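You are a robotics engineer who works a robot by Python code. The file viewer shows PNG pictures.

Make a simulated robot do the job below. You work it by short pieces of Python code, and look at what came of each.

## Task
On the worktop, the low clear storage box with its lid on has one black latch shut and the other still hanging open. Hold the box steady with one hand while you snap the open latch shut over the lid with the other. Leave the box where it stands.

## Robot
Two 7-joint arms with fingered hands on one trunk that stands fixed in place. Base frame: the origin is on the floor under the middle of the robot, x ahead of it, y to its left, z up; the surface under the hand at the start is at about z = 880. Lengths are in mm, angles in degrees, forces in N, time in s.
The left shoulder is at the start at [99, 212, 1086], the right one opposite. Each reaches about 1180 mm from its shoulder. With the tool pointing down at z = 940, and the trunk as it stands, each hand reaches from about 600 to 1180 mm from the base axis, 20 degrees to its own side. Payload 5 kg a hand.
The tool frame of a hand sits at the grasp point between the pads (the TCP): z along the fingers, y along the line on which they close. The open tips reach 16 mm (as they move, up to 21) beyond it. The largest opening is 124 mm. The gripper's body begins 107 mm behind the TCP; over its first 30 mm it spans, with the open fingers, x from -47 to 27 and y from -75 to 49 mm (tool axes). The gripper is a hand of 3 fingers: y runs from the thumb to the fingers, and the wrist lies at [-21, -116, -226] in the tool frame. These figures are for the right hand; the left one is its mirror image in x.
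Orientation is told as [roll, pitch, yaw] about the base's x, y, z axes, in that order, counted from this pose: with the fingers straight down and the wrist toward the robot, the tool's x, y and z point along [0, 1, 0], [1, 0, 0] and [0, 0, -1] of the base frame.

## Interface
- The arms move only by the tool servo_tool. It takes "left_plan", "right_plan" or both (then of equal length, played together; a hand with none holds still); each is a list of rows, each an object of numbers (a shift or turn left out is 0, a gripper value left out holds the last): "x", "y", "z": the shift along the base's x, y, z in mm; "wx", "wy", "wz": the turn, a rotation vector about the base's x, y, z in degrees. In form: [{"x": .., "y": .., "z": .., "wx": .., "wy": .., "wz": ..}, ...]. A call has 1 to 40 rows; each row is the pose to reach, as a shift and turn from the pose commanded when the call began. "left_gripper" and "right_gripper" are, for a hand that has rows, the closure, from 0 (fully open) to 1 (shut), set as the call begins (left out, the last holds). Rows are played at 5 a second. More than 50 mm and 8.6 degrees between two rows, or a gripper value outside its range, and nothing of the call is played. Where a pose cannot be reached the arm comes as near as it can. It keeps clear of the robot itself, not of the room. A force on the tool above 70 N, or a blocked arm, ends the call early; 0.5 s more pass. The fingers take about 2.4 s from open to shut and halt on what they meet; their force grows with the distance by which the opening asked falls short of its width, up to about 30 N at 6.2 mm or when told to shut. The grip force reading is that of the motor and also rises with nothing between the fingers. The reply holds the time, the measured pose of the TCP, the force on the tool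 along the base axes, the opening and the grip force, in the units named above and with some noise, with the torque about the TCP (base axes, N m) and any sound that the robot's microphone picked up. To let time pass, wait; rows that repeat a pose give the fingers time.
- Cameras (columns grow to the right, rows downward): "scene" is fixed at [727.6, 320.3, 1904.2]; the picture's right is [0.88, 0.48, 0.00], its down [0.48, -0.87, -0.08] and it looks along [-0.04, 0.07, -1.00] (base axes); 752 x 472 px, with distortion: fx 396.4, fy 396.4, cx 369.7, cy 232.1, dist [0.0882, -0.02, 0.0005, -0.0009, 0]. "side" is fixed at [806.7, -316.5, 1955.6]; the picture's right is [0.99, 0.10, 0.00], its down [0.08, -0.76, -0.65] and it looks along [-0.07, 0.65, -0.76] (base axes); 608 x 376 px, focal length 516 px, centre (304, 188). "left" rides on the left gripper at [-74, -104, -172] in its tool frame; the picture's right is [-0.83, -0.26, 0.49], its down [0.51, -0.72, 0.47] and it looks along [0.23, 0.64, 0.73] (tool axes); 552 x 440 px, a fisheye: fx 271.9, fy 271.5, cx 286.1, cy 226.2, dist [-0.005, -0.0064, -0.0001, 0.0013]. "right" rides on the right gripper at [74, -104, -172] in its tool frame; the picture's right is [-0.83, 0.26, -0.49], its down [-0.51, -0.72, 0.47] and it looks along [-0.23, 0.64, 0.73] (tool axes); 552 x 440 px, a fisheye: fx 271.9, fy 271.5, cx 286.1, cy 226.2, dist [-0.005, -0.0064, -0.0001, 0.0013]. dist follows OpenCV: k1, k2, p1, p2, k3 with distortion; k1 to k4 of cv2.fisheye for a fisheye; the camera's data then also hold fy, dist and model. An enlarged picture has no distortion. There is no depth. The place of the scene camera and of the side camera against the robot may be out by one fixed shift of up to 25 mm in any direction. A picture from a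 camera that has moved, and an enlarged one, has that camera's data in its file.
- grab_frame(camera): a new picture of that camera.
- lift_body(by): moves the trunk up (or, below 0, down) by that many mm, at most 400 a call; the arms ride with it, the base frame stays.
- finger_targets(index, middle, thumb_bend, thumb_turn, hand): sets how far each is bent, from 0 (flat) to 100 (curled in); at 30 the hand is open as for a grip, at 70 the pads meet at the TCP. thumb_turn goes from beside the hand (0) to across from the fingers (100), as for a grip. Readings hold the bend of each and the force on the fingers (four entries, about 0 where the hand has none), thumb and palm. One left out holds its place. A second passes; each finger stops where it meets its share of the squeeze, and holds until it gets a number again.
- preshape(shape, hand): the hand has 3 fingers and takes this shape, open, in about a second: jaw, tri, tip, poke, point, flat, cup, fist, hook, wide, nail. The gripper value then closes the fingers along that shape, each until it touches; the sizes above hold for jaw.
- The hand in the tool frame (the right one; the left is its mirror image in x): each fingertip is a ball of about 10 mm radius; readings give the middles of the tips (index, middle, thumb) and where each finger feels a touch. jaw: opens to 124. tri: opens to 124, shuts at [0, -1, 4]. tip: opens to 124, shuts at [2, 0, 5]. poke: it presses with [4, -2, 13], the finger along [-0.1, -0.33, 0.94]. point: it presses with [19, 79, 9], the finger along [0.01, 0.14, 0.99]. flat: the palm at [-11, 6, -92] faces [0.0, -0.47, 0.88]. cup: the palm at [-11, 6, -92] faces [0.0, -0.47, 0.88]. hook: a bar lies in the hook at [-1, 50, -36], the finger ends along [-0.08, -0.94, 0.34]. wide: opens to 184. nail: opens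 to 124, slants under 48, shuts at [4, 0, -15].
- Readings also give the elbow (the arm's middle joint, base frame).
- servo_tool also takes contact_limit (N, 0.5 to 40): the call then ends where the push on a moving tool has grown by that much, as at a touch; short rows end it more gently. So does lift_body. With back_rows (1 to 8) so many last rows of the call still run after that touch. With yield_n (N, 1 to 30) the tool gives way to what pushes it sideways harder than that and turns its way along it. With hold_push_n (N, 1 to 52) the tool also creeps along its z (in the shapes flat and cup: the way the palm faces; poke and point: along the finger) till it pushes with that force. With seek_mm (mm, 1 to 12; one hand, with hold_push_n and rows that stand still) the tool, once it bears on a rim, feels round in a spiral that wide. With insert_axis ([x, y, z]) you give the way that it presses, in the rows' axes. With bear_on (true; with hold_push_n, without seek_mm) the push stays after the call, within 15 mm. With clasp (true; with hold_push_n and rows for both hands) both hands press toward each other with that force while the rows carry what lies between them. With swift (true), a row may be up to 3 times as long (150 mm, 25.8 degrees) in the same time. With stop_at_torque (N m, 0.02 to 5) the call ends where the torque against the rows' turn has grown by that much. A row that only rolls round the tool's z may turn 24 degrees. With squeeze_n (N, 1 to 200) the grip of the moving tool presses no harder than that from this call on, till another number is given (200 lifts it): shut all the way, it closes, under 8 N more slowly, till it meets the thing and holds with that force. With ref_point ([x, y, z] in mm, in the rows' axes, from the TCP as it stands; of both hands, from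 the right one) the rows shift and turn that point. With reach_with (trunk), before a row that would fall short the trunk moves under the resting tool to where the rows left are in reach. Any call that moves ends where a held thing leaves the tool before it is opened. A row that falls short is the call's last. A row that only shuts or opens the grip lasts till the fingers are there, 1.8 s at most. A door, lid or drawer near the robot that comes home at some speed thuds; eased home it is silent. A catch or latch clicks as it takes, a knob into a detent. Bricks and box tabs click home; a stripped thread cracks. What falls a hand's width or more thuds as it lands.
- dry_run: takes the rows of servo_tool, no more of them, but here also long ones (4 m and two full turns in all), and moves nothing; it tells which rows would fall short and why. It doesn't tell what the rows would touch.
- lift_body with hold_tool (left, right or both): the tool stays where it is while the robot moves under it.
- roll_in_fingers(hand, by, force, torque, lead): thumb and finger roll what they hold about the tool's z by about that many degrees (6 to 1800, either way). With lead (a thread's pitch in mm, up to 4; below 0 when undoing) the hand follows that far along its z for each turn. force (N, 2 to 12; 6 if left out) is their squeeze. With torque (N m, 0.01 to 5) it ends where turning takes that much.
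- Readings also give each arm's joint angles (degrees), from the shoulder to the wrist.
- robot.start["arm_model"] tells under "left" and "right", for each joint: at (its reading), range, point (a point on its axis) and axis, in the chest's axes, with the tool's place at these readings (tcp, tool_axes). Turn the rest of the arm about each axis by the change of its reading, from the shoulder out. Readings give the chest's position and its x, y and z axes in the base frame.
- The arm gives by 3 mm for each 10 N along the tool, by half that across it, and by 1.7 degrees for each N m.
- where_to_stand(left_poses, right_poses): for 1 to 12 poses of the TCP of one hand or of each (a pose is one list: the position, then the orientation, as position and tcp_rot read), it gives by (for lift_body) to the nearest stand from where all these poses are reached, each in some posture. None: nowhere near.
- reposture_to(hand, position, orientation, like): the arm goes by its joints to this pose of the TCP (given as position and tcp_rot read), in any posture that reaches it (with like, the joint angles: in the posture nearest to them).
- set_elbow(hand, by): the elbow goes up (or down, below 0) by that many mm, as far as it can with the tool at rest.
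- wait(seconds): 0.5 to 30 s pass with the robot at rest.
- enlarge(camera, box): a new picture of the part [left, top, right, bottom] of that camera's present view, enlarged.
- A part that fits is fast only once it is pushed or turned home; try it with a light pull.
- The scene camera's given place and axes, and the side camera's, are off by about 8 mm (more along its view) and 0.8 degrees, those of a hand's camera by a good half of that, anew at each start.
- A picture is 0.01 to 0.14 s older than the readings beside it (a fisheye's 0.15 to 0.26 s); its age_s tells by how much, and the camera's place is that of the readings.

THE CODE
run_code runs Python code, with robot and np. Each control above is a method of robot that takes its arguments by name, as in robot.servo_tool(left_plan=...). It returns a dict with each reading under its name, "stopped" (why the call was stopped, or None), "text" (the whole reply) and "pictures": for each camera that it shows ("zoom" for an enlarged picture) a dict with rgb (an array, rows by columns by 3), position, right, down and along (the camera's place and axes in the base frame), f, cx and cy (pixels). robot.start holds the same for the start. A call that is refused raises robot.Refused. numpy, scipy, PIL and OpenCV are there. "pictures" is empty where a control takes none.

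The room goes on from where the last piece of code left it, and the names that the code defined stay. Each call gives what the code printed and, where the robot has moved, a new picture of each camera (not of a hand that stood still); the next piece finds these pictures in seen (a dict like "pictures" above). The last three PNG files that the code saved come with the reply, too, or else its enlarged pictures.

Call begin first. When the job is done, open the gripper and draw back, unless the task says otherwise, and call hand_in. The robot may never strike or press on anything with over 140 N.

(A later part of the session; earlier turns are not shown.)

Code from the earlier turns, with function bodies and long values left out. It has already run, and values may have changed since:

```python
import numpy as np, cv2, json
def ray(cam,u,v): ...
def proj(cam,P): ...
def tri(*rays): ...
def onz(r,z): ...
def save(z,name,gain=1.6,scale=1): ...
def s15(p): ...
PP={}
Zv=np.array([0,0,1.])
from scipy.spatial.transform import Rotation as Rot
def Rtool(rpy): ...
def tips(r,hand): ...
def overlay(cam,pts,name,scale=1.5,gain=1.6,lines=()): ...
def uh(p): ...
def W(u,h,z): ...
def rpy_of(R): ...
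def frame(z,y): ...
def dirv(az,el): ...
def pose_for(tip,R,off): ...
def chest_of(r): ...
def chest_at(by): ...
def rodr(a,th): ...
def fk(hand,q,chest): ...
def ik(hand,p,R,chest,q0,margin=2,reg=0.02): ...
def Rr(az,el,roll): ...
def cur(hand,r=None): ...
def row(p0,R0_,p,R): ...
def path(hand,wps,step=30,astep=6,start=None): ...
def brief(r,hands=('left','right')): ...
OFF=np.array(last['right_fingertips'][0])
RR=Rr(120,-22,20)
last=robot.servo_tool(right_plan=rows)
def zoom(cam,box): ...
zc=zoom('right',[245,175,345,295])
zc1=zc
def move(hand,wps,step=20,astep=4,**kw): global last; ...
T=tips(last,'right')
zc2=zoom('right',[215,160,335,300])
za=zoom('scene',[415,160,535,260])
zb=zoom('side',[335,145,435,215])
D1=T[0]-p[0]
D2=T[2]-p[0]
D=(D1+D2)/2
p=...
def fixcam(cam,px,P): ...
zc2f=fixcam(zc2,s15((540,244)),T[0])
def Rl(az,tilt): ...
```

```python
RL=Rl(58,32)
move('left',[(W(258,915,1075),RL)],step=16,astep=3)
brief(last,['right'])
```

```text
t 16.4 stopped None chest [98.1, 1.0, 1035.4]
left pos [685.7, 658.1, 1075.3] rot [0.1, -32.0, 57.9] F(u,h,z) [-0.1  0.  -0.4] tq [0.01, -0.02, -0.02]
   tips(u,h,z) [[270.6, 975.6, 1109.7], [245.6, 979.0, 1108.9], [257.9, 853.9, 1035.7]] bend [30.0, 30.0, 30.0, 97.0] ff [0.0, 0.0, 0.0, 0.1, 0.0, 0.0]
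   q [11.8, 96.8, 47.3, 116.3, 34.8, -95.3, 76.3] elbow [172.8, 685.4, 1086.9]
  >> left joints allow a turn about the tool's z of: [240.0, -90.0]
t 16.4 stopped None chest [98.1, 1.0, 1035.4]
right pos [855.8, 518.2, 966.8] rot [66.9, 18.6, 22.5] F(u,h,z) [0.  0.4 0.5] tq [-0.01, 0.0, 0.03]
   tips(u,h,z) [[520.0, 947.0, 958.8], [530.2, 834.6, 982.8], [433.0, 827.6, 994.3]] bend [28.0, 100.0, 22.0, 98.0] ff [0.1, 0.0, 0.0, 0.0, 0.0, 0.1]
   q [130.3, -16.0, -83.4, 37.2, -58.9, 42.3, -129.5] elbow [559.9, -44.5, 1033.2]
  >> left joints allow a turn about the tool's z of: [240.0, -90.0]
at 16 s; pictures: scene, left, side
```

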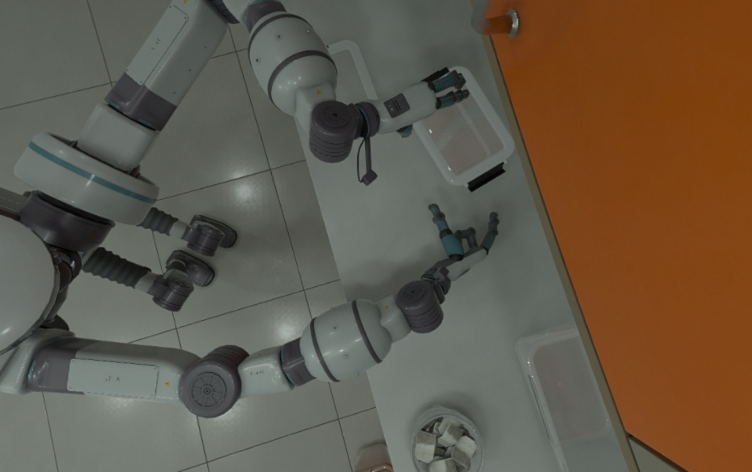

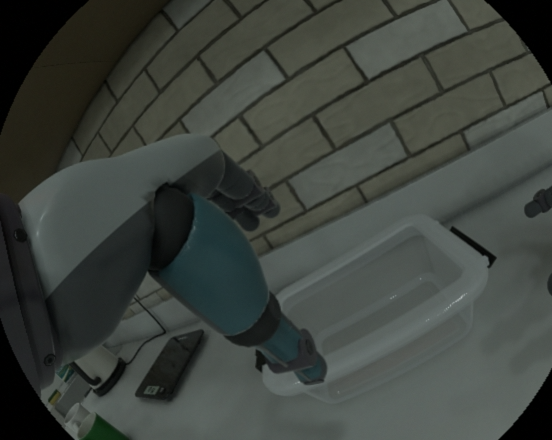

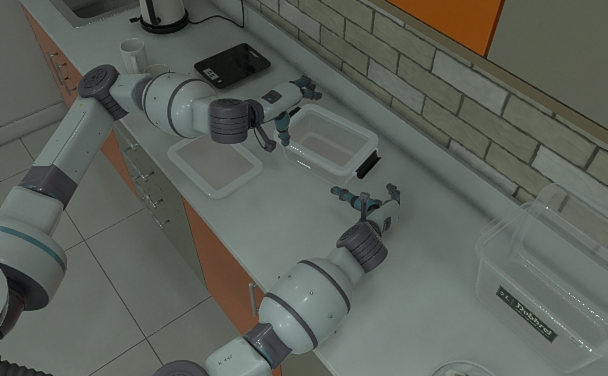

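```python
move('left',[(W(265,918,1010),RL),(W(265,918,972),RL)],step=10,contact_limit=4)
zl=zoom('left',[230,180,510,430]); 
rim=[W(u,892,z) for u,z in ((200,960),(385,960))]
overlay(zl,tips(last,'left'),'a.png',gain=2.3,lines=[np.array(rim),np.array([W(200,908,880),W(385,908,880)])])
save(zoom('side',[250,85,410,205]),'b.png',scale=1.5)
```

```text
t 21.0 stopped None chest [98.1, 0.9, 1035.4]
left pos [691.1, 659.8, 971.2] rot [0.1, -32.2, 58.1] F(u,h,z) [-1.1  0.2  0.5] tq [-0.01, -0.01, 0.0]
   tips(u,h,z) [[274.2, 979.7, 1005.8], [249.2, 983.1, 1005.0], [261.9, 858.2, 931.4]] bend [30.0, 30.0, 30.0, 97.0] ff [0.0, 0.1, 0.1, 0.0, 0.0, 0.1]
   q [6.6, 93.8, 40.9, 119.3, 27.7, -92.1, 84.8] elbow [166.3, 686.7, 1057.9]
  >> left joints allow a turn about the tool's z of: [250.0, -80.0]
at 21 s; pictures: scene, left, side, a.png, b.png
```

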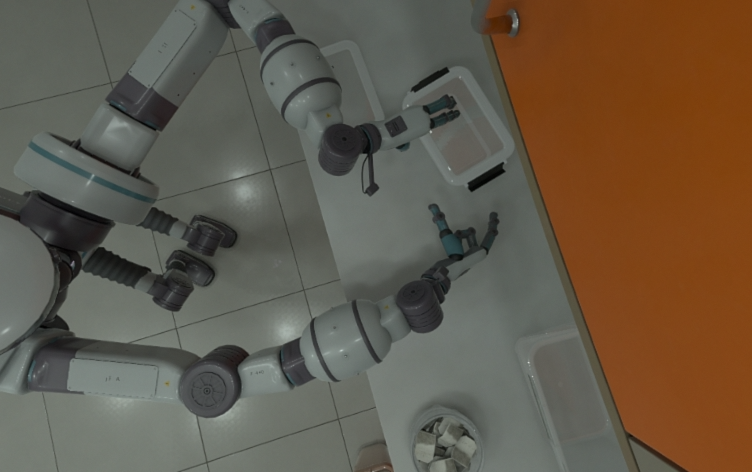

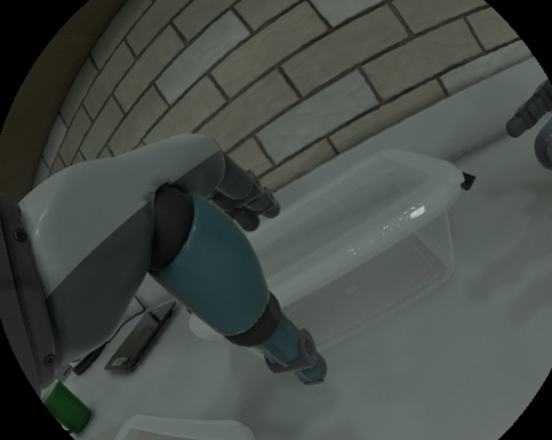

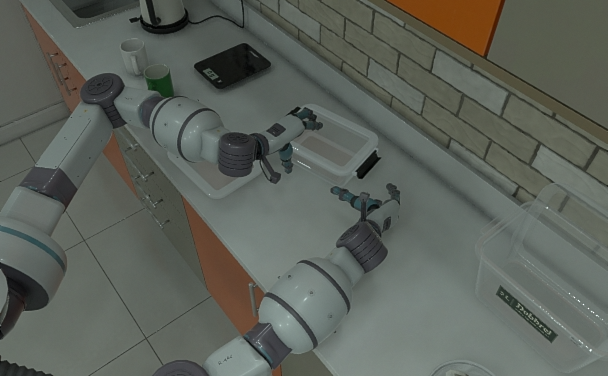

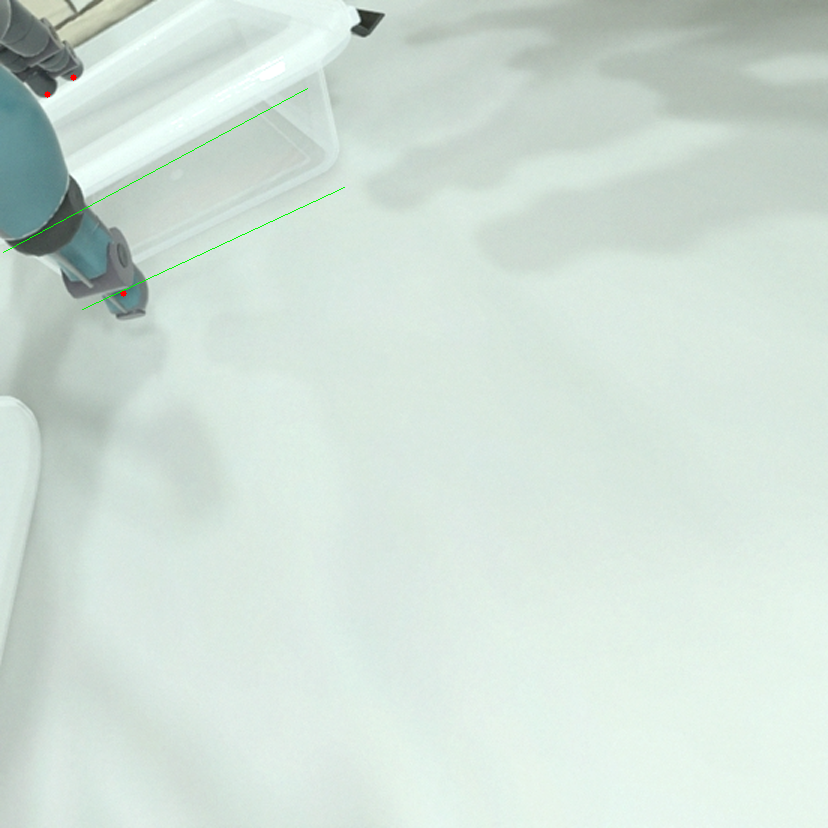

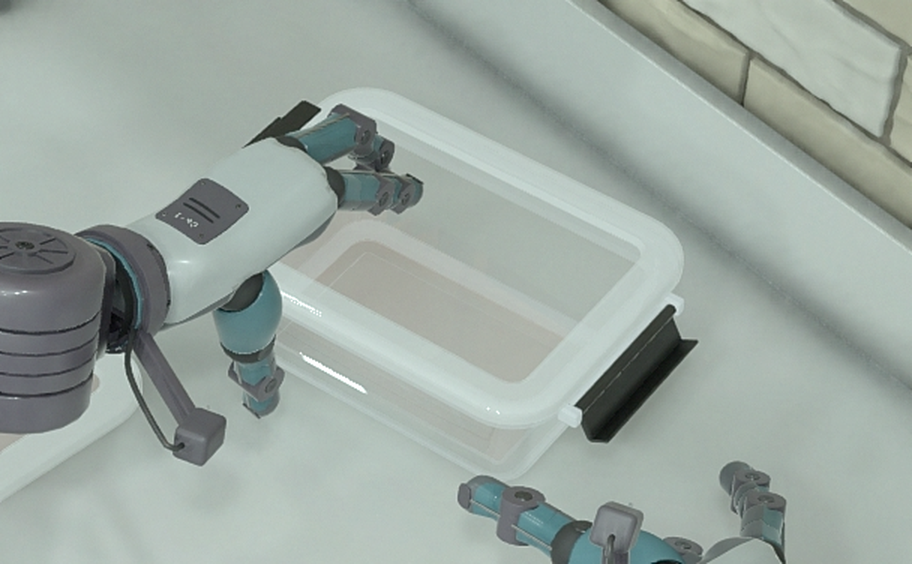

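```python
move('left',[(W(266,940,962),RL),(W(266,940,932),RL)],step=3,contact_limit=4)
save(zoom('left',[200,130,480,400]),'a.png',gain=1.8,scale=1.5)
```

```text
t 24.6 stopped stopped in row 16 (left hand): the force on the tool changed by as much as was asked; the commanded pose now lies on the row's line, as far along as the tool got chest [97.7, 0.6, 1035.5]
left pos [703.8, 676.9, 948.4] rot [-0.4, -32.2, 58.0] F(u,h,z) [-0.8  1.6  2.6] tq [0.16, -0.08, 0.03]
   tips(u,h,z) [[276.5, 1001.9, 983.1], [251.7, 1004.3, 982.1], [264.2, 879.4, 908.6]] bend [30.0, 30.0, 30.0, 97.0] ff [1.3, 1.6, 0.0, 0.0, 0.1, 0.1]
   q [5.3, 93.8, 39.1, 116.8, 26.0, -88.2, 86.4] elbow [167.3, 688.5, 1052.1]
  >> left_touch: [[-8.0, 65.6, 10.7], [15.7, 67.9, 11.6], -]
  >> left joints allow a turn about the tool's z of: [250.0, -80.0]
  >> stopped in row 16 (left hand): the force on the tool changed by as much as was asked; the commanded pose now lies on the row's line, as far along as the tool got
at 25 s; pictures: scene, left, side, a.png
```

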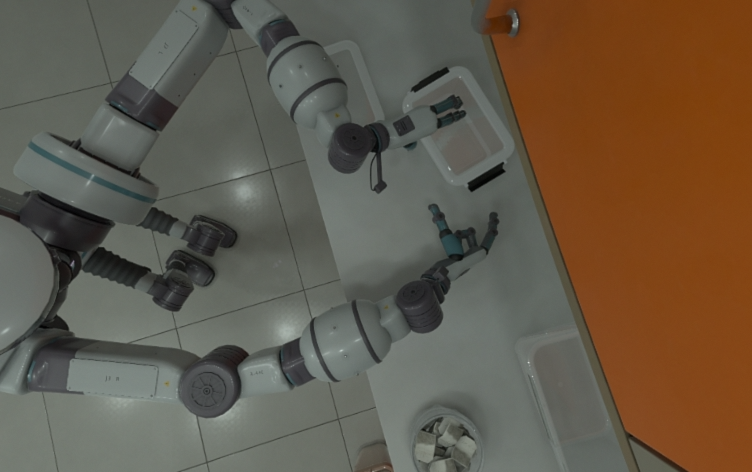

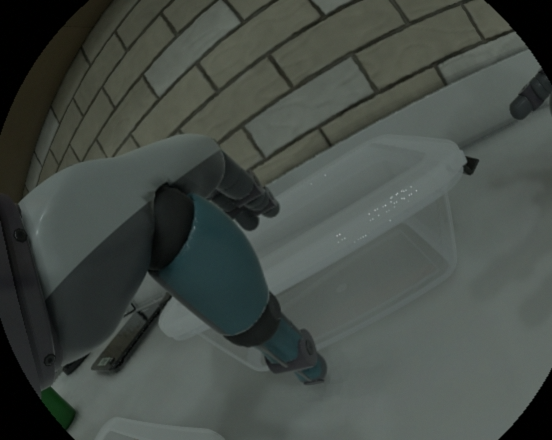

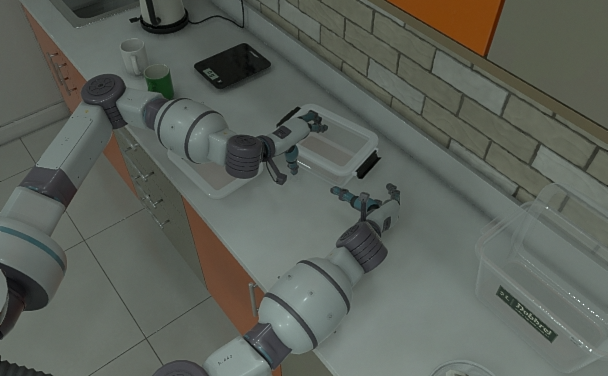

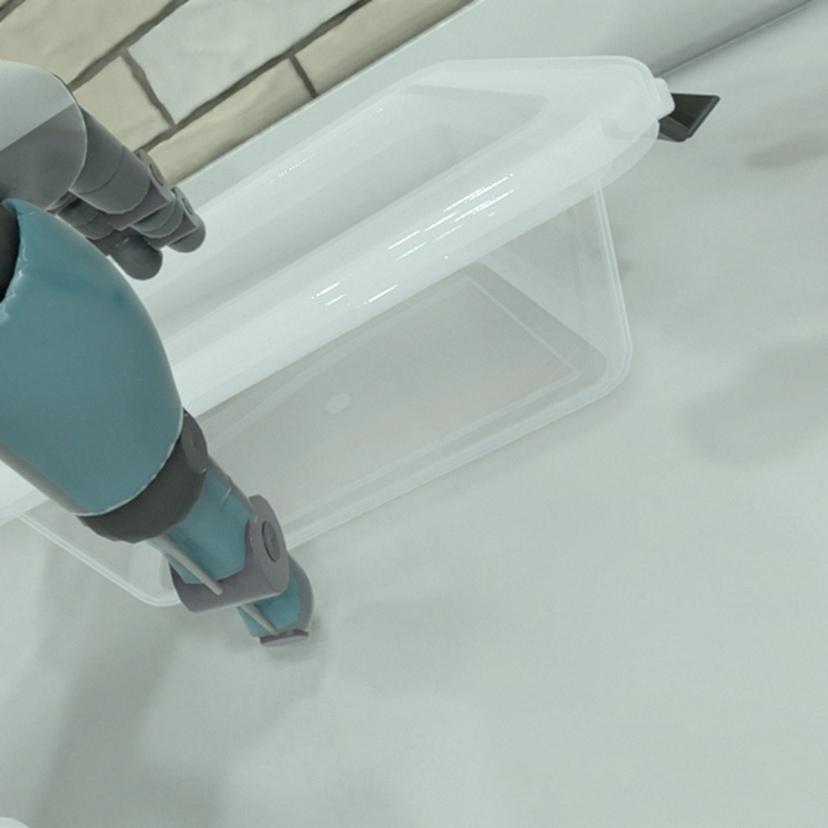

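```python
def rel(hand,d,n=4,**kw):
    global last
    v=W(*d); rows=[dict(x=float(v[0]*i/n),y=float(v[1]*i/n),z=float(v[2]*i/n)) for i in range(1,n+1)]
    last=robot.servo_tool(**{hand+'_plan':rows},**kw); return last
rel('left',(0,0,-5),n=5,contact_limit=20); brief(last,['left'])
```

```text
t 26.1 stopped None chest [97.0, -0.4, 1036.3]
left pos [703.7, 676.4, 948.9] rot [-0.6, -32.8, 58.1] F(u,h,z) [ 0.4 -0.8  7.5] tq [0.44, -0.24, -0.05]
   tips(u,h,z) [[276.9, 1000.5, 983.6], [253.4, 1001.7, 983.6], [264.5, 879.3, 908.5]] bend [30.0, 30.0, 30.0, 97.0] ff [3.3, 4.0, 0.1, 0.0, 0.0, 0.0]
   q [5.1, 93.5, 38.8, 117.0, 25.0, -87.9, 86.7] elbow [168.0, 687.6, 1052.4]
  >> left_touch: [[-8.9, 67.8, 10.1], [15.8, 67.6, 10.4], -]
  >> left joints allow a turn about the tool's z of: [250.0, -80.0]
at 26 s; pictures: scene, side
```

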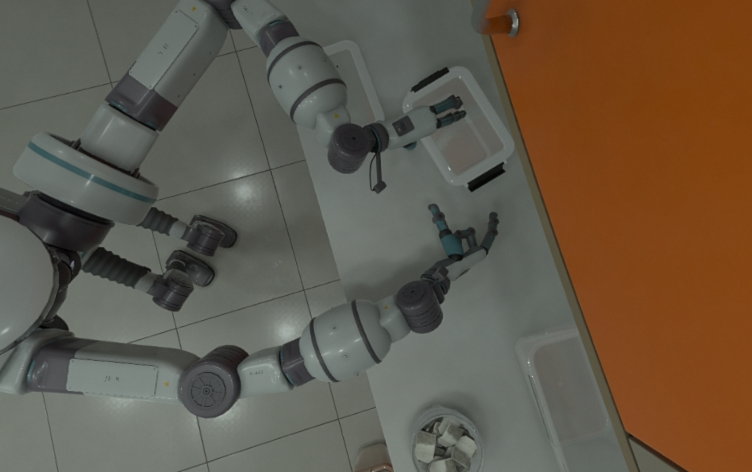

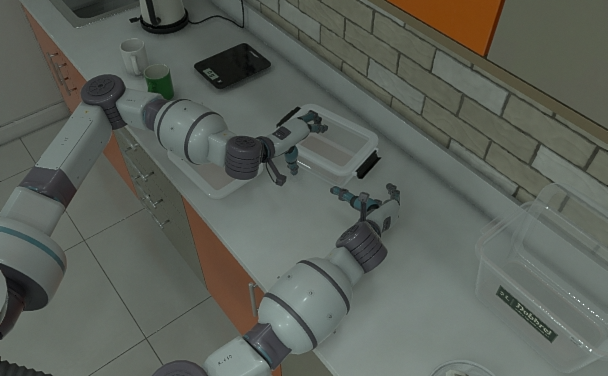

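```python
rel('left',(0,0,-6),n=6,contact_limit=14); brief(last,['left'])
last=robot.wait(seconds=1); brief(last,['left'])
for b in (38,42,45,47,49,51,53,55,57):
    last=robot.finger_targets(thumb_bend=b,hand='left')
    print(b,last['left_bend'],last['left_finger forces'],uh(tips(last,'left')[2]),uh(np.array(last['left_ft_force'])),last.get('left_touch'))
    if last['left_finger forces'][4]>1.0: break
brief(last,['left'])
save(zoom('left',[200,130,480,400]),'a.png',gain=1.8,scale=1.5)
```

```text
t 27.8 stopped None chest [96.5, -0.8, 1036.4]
left pos [703.2, 676.8, 945.8] rot [-0.5, -33.6, 58.1] F(u,h,z) [-1.6  1.6 14.9] tq [0.74, -0.44, 0.07]
   tips(u,h,z) [[275.2, 999.9, 984.0], [251.7, 1003.1, 982.7], [263.8, 880.0, 904.6]] bend [29.0, 29.0, 30.0, 97.0] ff [6.5, 8.1, 0.1, 0.1, 0.1, 0.0]
   q [4.8, 93.6, 38.4, 117.3, 23.9, -88.0, 87.5] elbow [164.6, 686.6, 1047.5]
  >> left_touch: [[-8.8, 67.4, 8.5], [16.1, 71.0, 11.3], -]
  >> left joints allow a turn about the tool's z of: [250.0, -80.0]
t 28.8 stopped None chest [96.5, -0.8, 1036.4]
left pos [703.1, 676.9, 945.7] rot [-0.5, -33.7, 58.0] F(u,h,z) [-1.3  0.8 14.6] tq [0.78, -0.38, 0.07]
   tips(u,h,z) [[276.6, 1000.4, 983.0], [251.7, 1003.1, 982.7], [263.6, 880.1, 904.4]] bend [29.0, 29.0, 30.0, 97.0] ff [4.3, 10.0, 0.0, 0.0, 0.0, 0.0]
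   q [4.8, 93.6, 38.4, 117.3, 23.9, -88.0, 87.5] elbow [164.6, 686.6, 1047.5]
  >> left_mean force: [-0.14, 1.43, 14.51]
  >> left_touch: [[-8.2, 67.9, 9.8], [16.4, 71.1, 10.6], -]
  >> right_mean force: [-0.06, -0.04, -0.12]
38 [29.0, 29.0, 40.0, 97.0] [3.5, 10.7, 0.0, 0.1, 0.1, 0.0] [267.4 890.5 908.6] [-1.1  0.5 13.4] [[-9.3, 68.1, 9.5], [15.6, 70.9, 10.8], None]
42 [29.0, 29.0, 46.0, 97.0] [3.5, 10.5, 0.1, 0.0, 0.0, 0.0] [267.5 895.9 911.3] [-1.2  2.1 15.2] [[-9.0, 67.6, 9.7], [15.9, 71.1, 10.7], None]
45 [29.0, 29.0, 49.0, 97.0] [3.4, 10.7, 0.0, 0.0, 0.0, 0.0] [269.1 900.  914.9] [-0.5  1.3 14.9] [[-7.7, 67.6, 9.9], [16.2, 71.6, 10.7], None]
47 [29.0, 29.0, 50.0, 97.0] [3.5, 10.6, 0.0, 0.1, 0.0, 0.1] [268.5 901.  915.7] [-0.8  1.  14.2] [[-7.8, 68.3, 10.1], [16.2, 70.6, 10.9], None]
49 [28.0, 29.0, 52.0, 97.0] [3.2, 10.5, 0.0, 0.0, 3.6, 0.1] [270.8 902.5 916.7] [-0.3  0.3 13.9] [[-8.8, 68.2, 9.8], [16.9, 72.4, 11.3], [-3.6, -36.9, 8.4]]
t 33.8 stopped None chest [97.6, -1.7, 1035.6]
left pos [703.2, 674.9, 945.8] rot [-0.3, -33.5, 57.8] F(u,h,z) [-0.3  0.3 13.9] tq [0.62, -0.22, -0.03]
   tips(u,h,z) [[277.1, 999.1, 983.4], [253.0, 1001.6, 982.7], [270.8, 902.5, 916.7]] bend [28.0, 29.0, 52.0, 97.0] ff [3.2, 10.5, 0.0, 0.0, 3.6, 0.1]
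   q [4.9, 93.5, 38.5, 117.3, 24.1, -88.0, 87.2] elbow [163.6, 686.5, 1050.5]
  >> left_mean force: [-0.21, 1.0, 13.96]
  >> left_touch: [[-8.8, 68.2, 9.8], [16.9, 72.4, 11.3], [-3.6, -36.9, 8.4]]
  >> right_mean force: [-0.08, -0.15, 0.05]
at 34 s; pictures: scene, left, side, a.png
```

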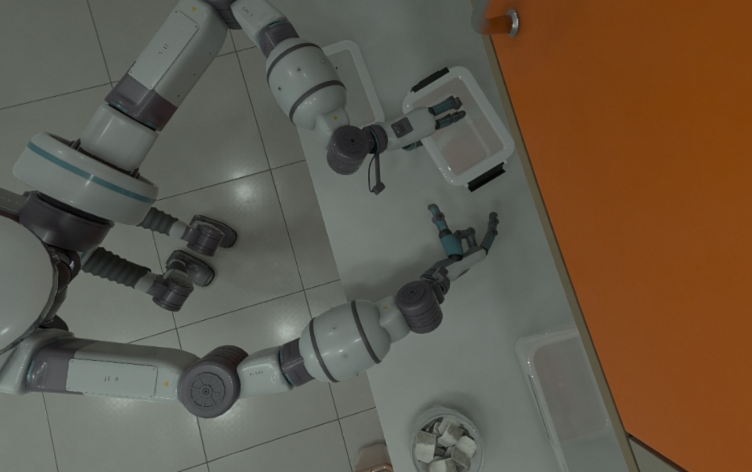

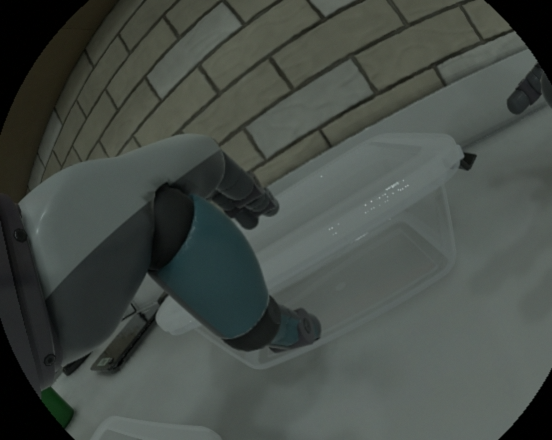

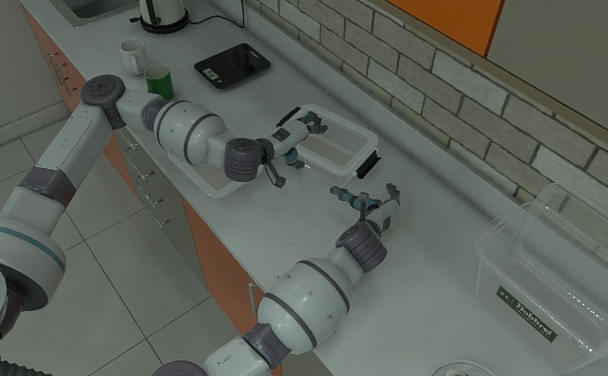

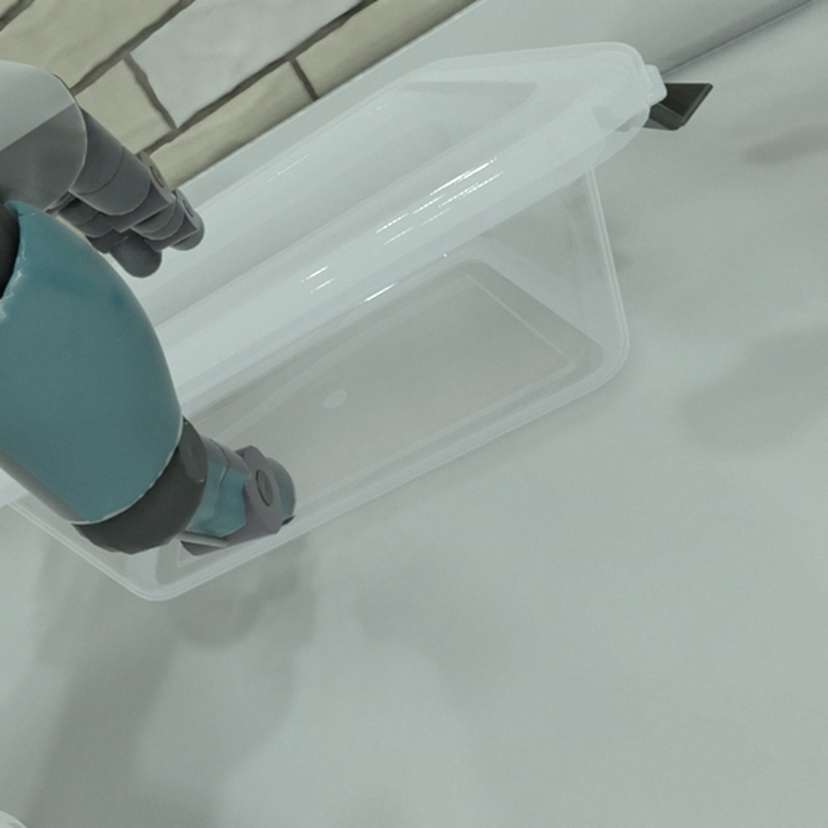

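```python
rel('left',(0,0,-4),n=4,contact_limit=10); brief(last,['left'])
HU,HZ,HH=425.0,957.0,968.0
def tp(du,dz,h=None): return (W(HU+du,h or HH,HZ+dz)-RR@OFF,RR)
arc=[(3,-38),(5,-29),(12,-21),(19,-13),(23,-3),(23,6),(20,13),(14,18),(4,18)]
print(robot.dry_run(right_plan=path('right',[tp(45,-38)]+[tp(*a) for a in arc],step=15))['text'])
move('right',[tp(70,-30,960),tp(42,-38)],step=6,contact_limit=4)
brief(last,['left'])
save(zoom('right',[225,140,365,280]),'a.png',gain=2,scale=1.5)
save(zoom('side',[335,135,415,195]),'b.png',scale=1.5)
save(zoom('left',[420,100,552,230]),'c.png',gain=2,scale=1.5)
```

```text
t 35.1 stopped None chest [96.9, -1.2, 1036.2]
left pos [702.7, 675.8, 945.3] rot [-0.4, -33.3, 57.7] F(u,h,z) [-0.6 -3.4 19.6] tq [0.52, -0.14, -0.06]
   tips(u,h,z) [[276.4, 1000.2, 983.7], [252.1, 1003.5, 983.0], [269.2, 905.1, 916.1]] bend [28.0, 28.0, 41.0, 98.0] ff [3.6, 12.5, 0.0, 0.0, 9.0, 0.1]
   q [4.9, 93.4, 38.4, 117.3, 24.2, -87.8, 87.3] elbow [163.6, 686.5, 1050.5]
  >> left_touch: [[-9.2, 70.1, 9.1], [15.4, 71.7, 11.3], [-2.8, -36.3, 10.7]]
  >> left joints allow a turn about the tool's z of: [250.0, -80.0]
every row is in reach
right fingertips at the last pose, as now bent (base frame): [[860.0, 621.0, 972.0], [812.0, 519.0, 997.0], [725.0, 562.0, 1008.0]]
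t 39.2 stopped None chest [97.2, -0.9, 1036.1]
right pos [821.6, 566.5, 924.5] rot [67.1, 18.4, 22.4] F(u,h,z) [-0.4  0.9  0.7] tq [-0.02, 0.0, -0.02]
   tips(u,h,z) [[466.3, 971.3, 916.8], [476.2, 858.9, 940.2], [378.9, 852.1, 951.8]] bend [28.0, 100.0, 22.0, 98.0] ff [0.1, 0.0, 0.0, 0.0, 0.0, 0.1]
   q [127.7, -19.8, -85.5, 37.1, -61.3, 38.0, -127.3] elbow [555.2, -15.9, 1014.1]
  >> left_touch: [[-9.3, 70.7, 8.3], [16.5, 72.6, 10.7], [-3.7, -37.2, 9.5]]
  >> right joints allow a turn about the tool's z of: [10.0, -30.0]
t 39.2 stopped None chest [97.2, -0.9, 1036.1]
left pos [703.7, 675.9, 943.4] rot [-0.4, -34.0, 57.8] F(u,h,z) [-1.3 -2.4 17.7] tq [0.99, -0.39, -0.09]
   tips(u,h,z) [[277.1, 1000.3, 982.5], [252.7, 1003.6, 981.9], [269.5, 904.9, 913.6]] bend [28.0, 29.0, 41.0, 97.0] ff [5.2, 13.3, 0.0, 0.0, 5.0, 0.1]
   q [4.7, 93.3, 38.2, 117.5, 23.2, -87.8, 87.5] elbow [165.3, 687.0, 1048.6]
  >> left_touch: [[-9.3, 70.7, 8.3], [16.5, 72.6, 10.7], [-3.7, -37.2, 9.5]]
  >> right joints allow a turn about the tool's z of: [10.0, -30.0]
at 39 s; pictures: scene, right, side, a.png, b.png, c.png
```

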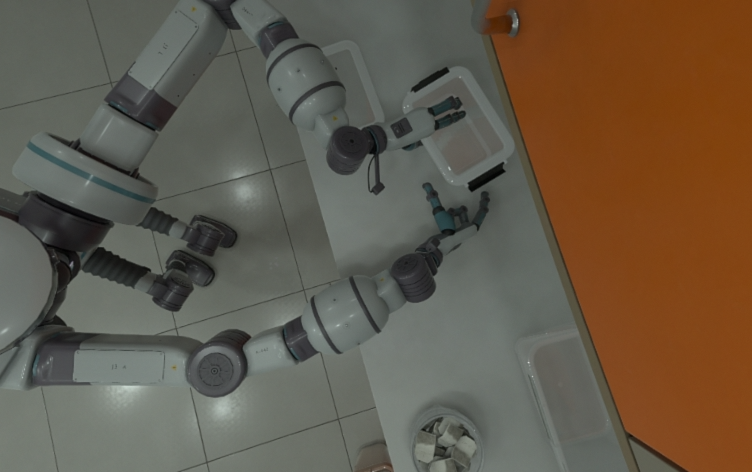

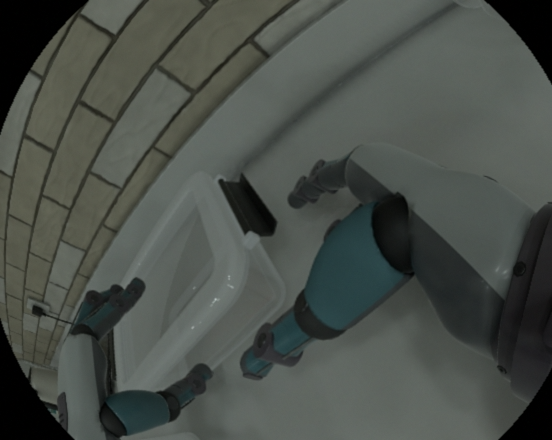

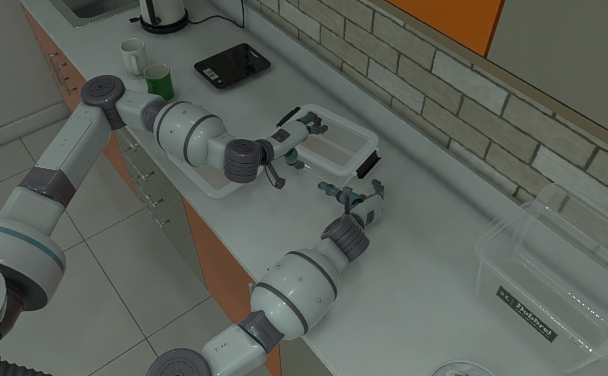

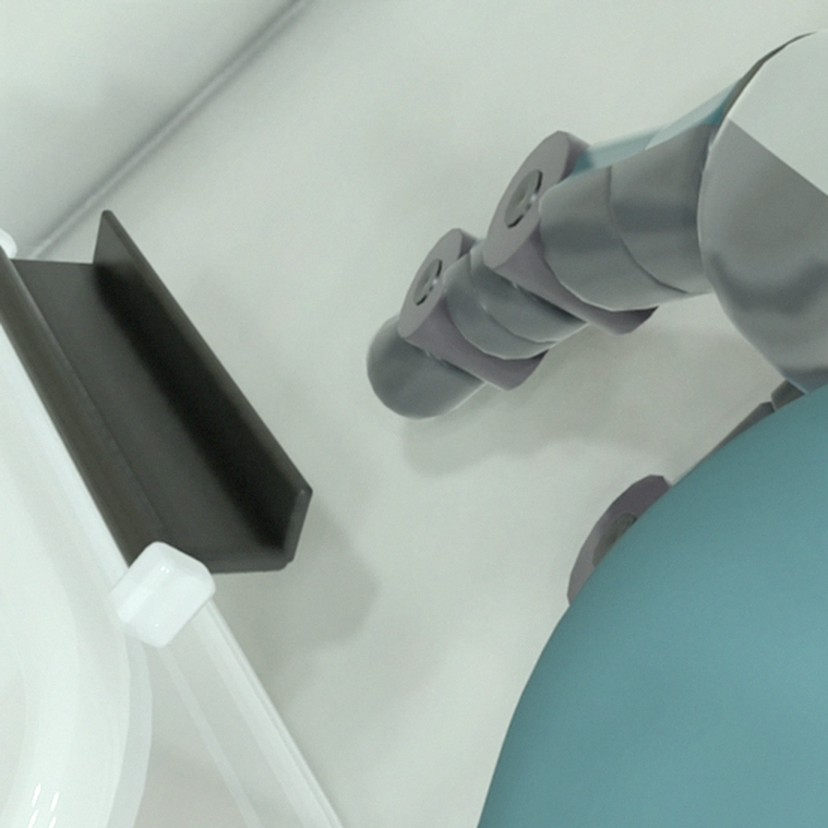

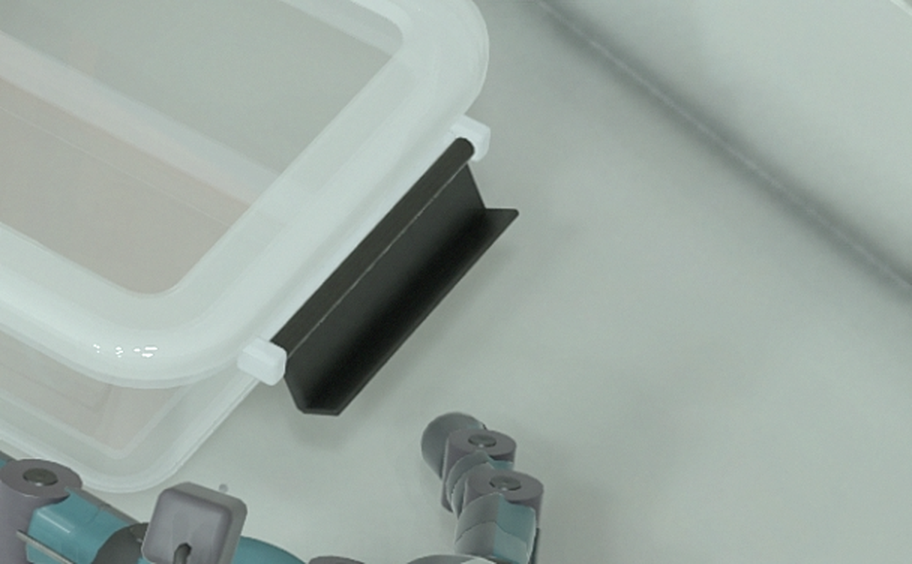

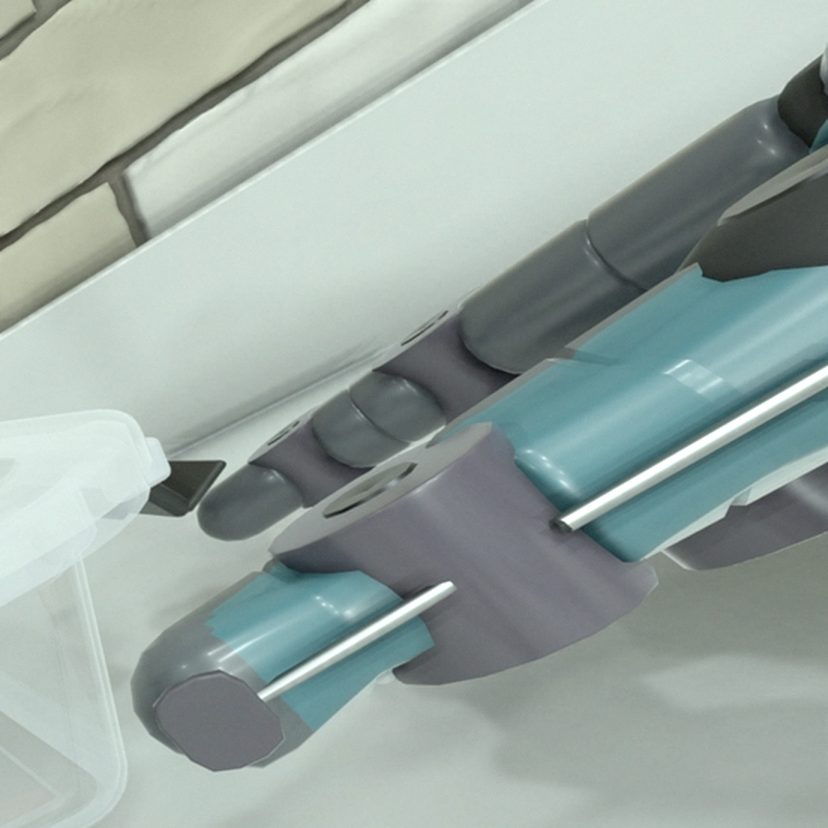

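```python
HH=965.0
move('right',[tp(4,-39)],step=4,contact_limit=3)
save(zoom('right',[235,140,365,270]),'a.png',gain=2,scale=1.2)
if last['stopped'] is None:
    move('right',[tp(6,-29),tp(12,-21),tp(18,-14)],step=2.5,contact_limit=5)
    brief(last,['left'])
    save(zoom('right',[235,140,365,270]),'b.png',gain=2,scale=1.2)
save(zoom('side',[335,130,415,190]),'c.png',scale=1.5)
```

```text
t 41.7 stopped None chest [97.2, -0.9, 1036.1]
right pos [785.6, 577.6, 926.9] rot [66.6, 18.6, 22.2] F(u,h,z) [-0.  -0.4  0.1] tq [0.01, 0.01, 0.03]
   tips(u,h,z) [[429.7, 962.7, 918.9], [439.4, 850.4, 943.2], [342.1, 843.7, 954.4]] bend [28.0, 100.0, 22.0, 98.0] ff [0.0, 0.0, 0.0, 0.0, 0.0, 0.0]
   q [129.6, -17.7, -89.6, 45.9, -64.4, 33.6, -118.0] elbow [556.9, -28.5, 1022.7]
  >> left_touch: [[-9.2, 70.2, 9.3], [16.2, 72.6, 11.0], [-3.7, -36.9, 9.7]]
  >> right joints allow a turn about the tool's z of: [20.0, -30.0]
t 44.8 stopped None chest [97.2, -0.8, 1036.1]
right pos [800.0, 572.8, 950.2] rot [66.6, 18.6, 22.2] F(u,h,z) [-0.3 -0.3 -0.4] tq [0.0, 0.03, -0.01]
   tips(u,h,z) [[444.6, 965.8, 942.2], [454.2, 853.5, 966.5], [356.9, 846.8, 977.7]] bend [28.0, 100.0, 22.0, 98.0] ff [0.2, 0.1, 0.0, 0.1, 0.0, 0.0]
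   q [130.5, -18.4, -87.3, 42.7, -63.3, 36.6, -120.3] elbow [556.5, -26.8, 1036.0]
  >> left_touch: [[-9.3, 70.2, 9.0], [16.2, 73.3, 11.3], [-3.8, -36.5, 10.2]]
  >> right joints allow a turn about the tool's z of: [20.0, -30.0]
t 44.8 stopped None chest [97.2, -0.8, 1036.1]
left pos [703.8, 676.0, 943.4] rot [-0.4, -34.0, 57.8] F(u,h,z) [-0.5 -2.6 16.4] tq [0.96, -0.38, -0.05]
   tips(u,h,z) [[277.2, 1000.4, 982.5], [252.8, 1003.7, 981.9], [269.5, 905.0, 913.6]] bend [28.0, 29.0, 41.0, 97.0] ff [5.1, 13.3, 0.1, 0.0, 4.9, 0.0]
   q [4.7, 93.3, 38.1, 117.5, 23.2, -87.8, 87.5] elbow [165.2, 687.5, 1045.7]
  >> left_touch: [[-9.3, 70.2, 9.0], [16.2, 73.3, 11.3], [-3.8, -36.5, 10.2]]
  >> right joints allow a turn about the tool's z of: [20.0, -30.0]
at 45 s; pictures: scene, right, side, a.png, b.png, c.png
```

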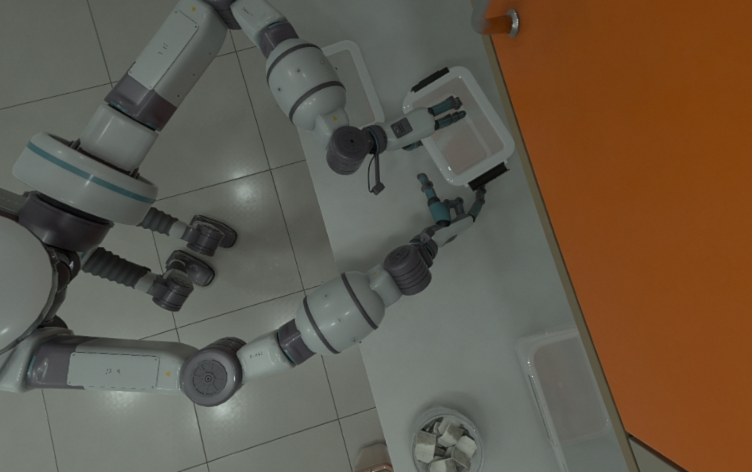

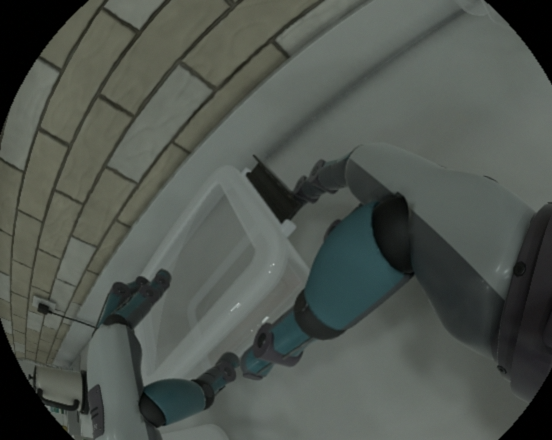

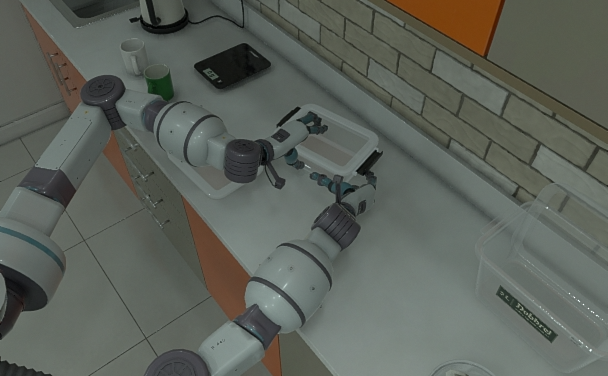

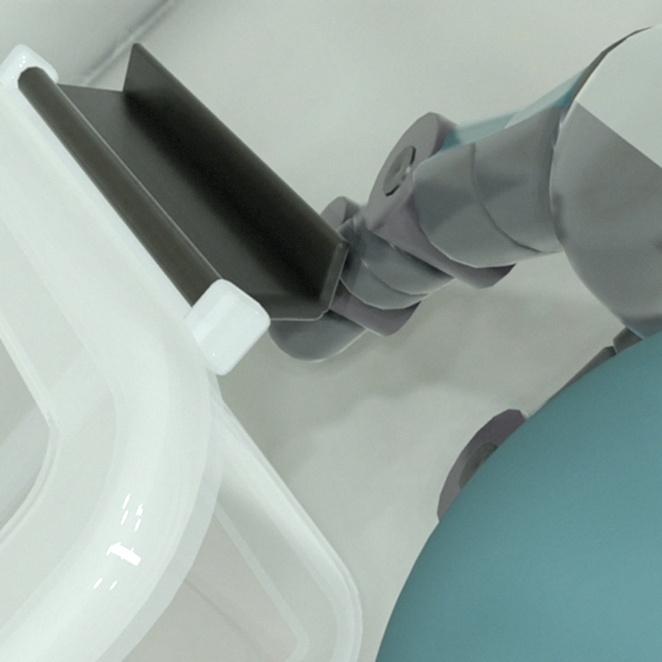

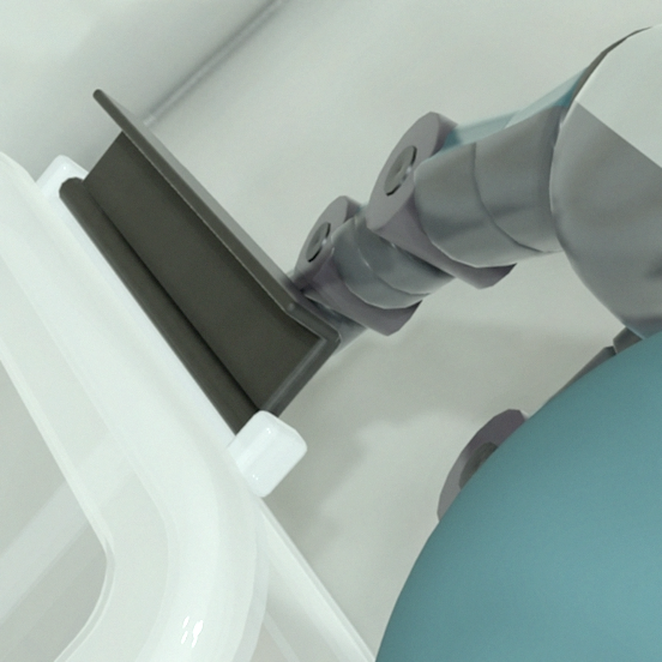

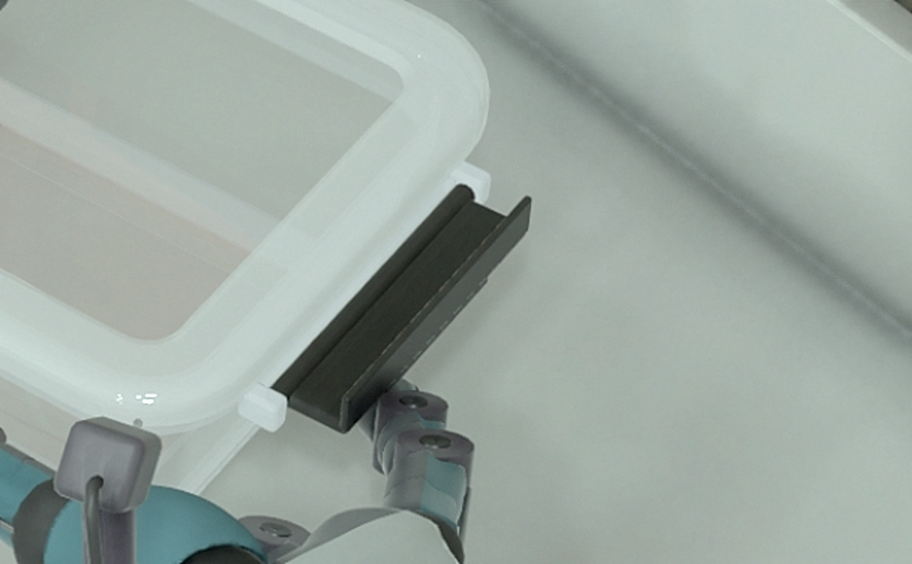

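```python
move('right',[tp(22,-4),tp(22,5),tp(20,12),tp(16,16)],step=2,contact_limit=4)
brief(last,['left'])
save(zoom('right',[235,140,365,270]),'b.png',gain=2,scale=1.2)
save(zoom('side',[335,125,415,185]),'c.png',scale=1.5)
```

```text
t 48.9 stopped None chest [97.2, -0.8, 1036.1]
right pos [796.3, 574.0, 979.9] rot [66.6, 18.6, 22.2] F(u,h,z) [0.4 0.  0.2] tq [0.02, -0.01, 0.0]
   tips(u,h,z) [[440.8, 964.9, 971.9], [450.4, 852.7, 996.2], [353.1, 846.0, 1007.4]] bend [28.0, 100.0, 22.0, 98.0] ff [0.0, 0.1, 0.0, 0.0, 0.0, 0.0]
   q [132.7, -18.4, -86.5, 42.7, -63.2, 37.9, -118.8] elbow [558.5, -25.7, 1048.0]
  >> left_touch: [[-8.5, 69.8, 8.8], [15.7, 72.7, 11.1], [-4.2, -37.1, 9.7]]
  >> right joints allow a turn about the tool's z of: [20.0, -30.0]
  >> heard: click
t 48.9 stopped None chest [97.2, -0.8, 1036.1]
left pos [703.8, 676.1, 943.4] rot [-0.4, -34.0, 57.8] F(u,h,z) [-0.8 -1.5 16.4] tq [0.97, -0.4, -0.07]
   tips(u,h,z) [[277.1, 1000.5, 982.5], [252.7, 1003.8, 981.9], [269.5, 905.1, 913.6]] bend [28.0, 29.0, 41.0, 97.0] ff [5.1, 13.2, 0.0, 0.0, 4.8, 0.0]
   q [4.7, 93.3, 38.1, 117.5, 23.2, -87.8, 87.5] elbow [165.2, 687.5, 1045.7]
  >> left_touch: [[-8.5, 69.8, 8.8], [15.7, 72.7, 11.1], [-4.2, -37.1, 9.7]]
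  >> right joints allow a turn about the tool's z of: [20.0, -30.0]
  >> heard: click
at 49 s; pictures: scene, right, side, b.png, c.png
```

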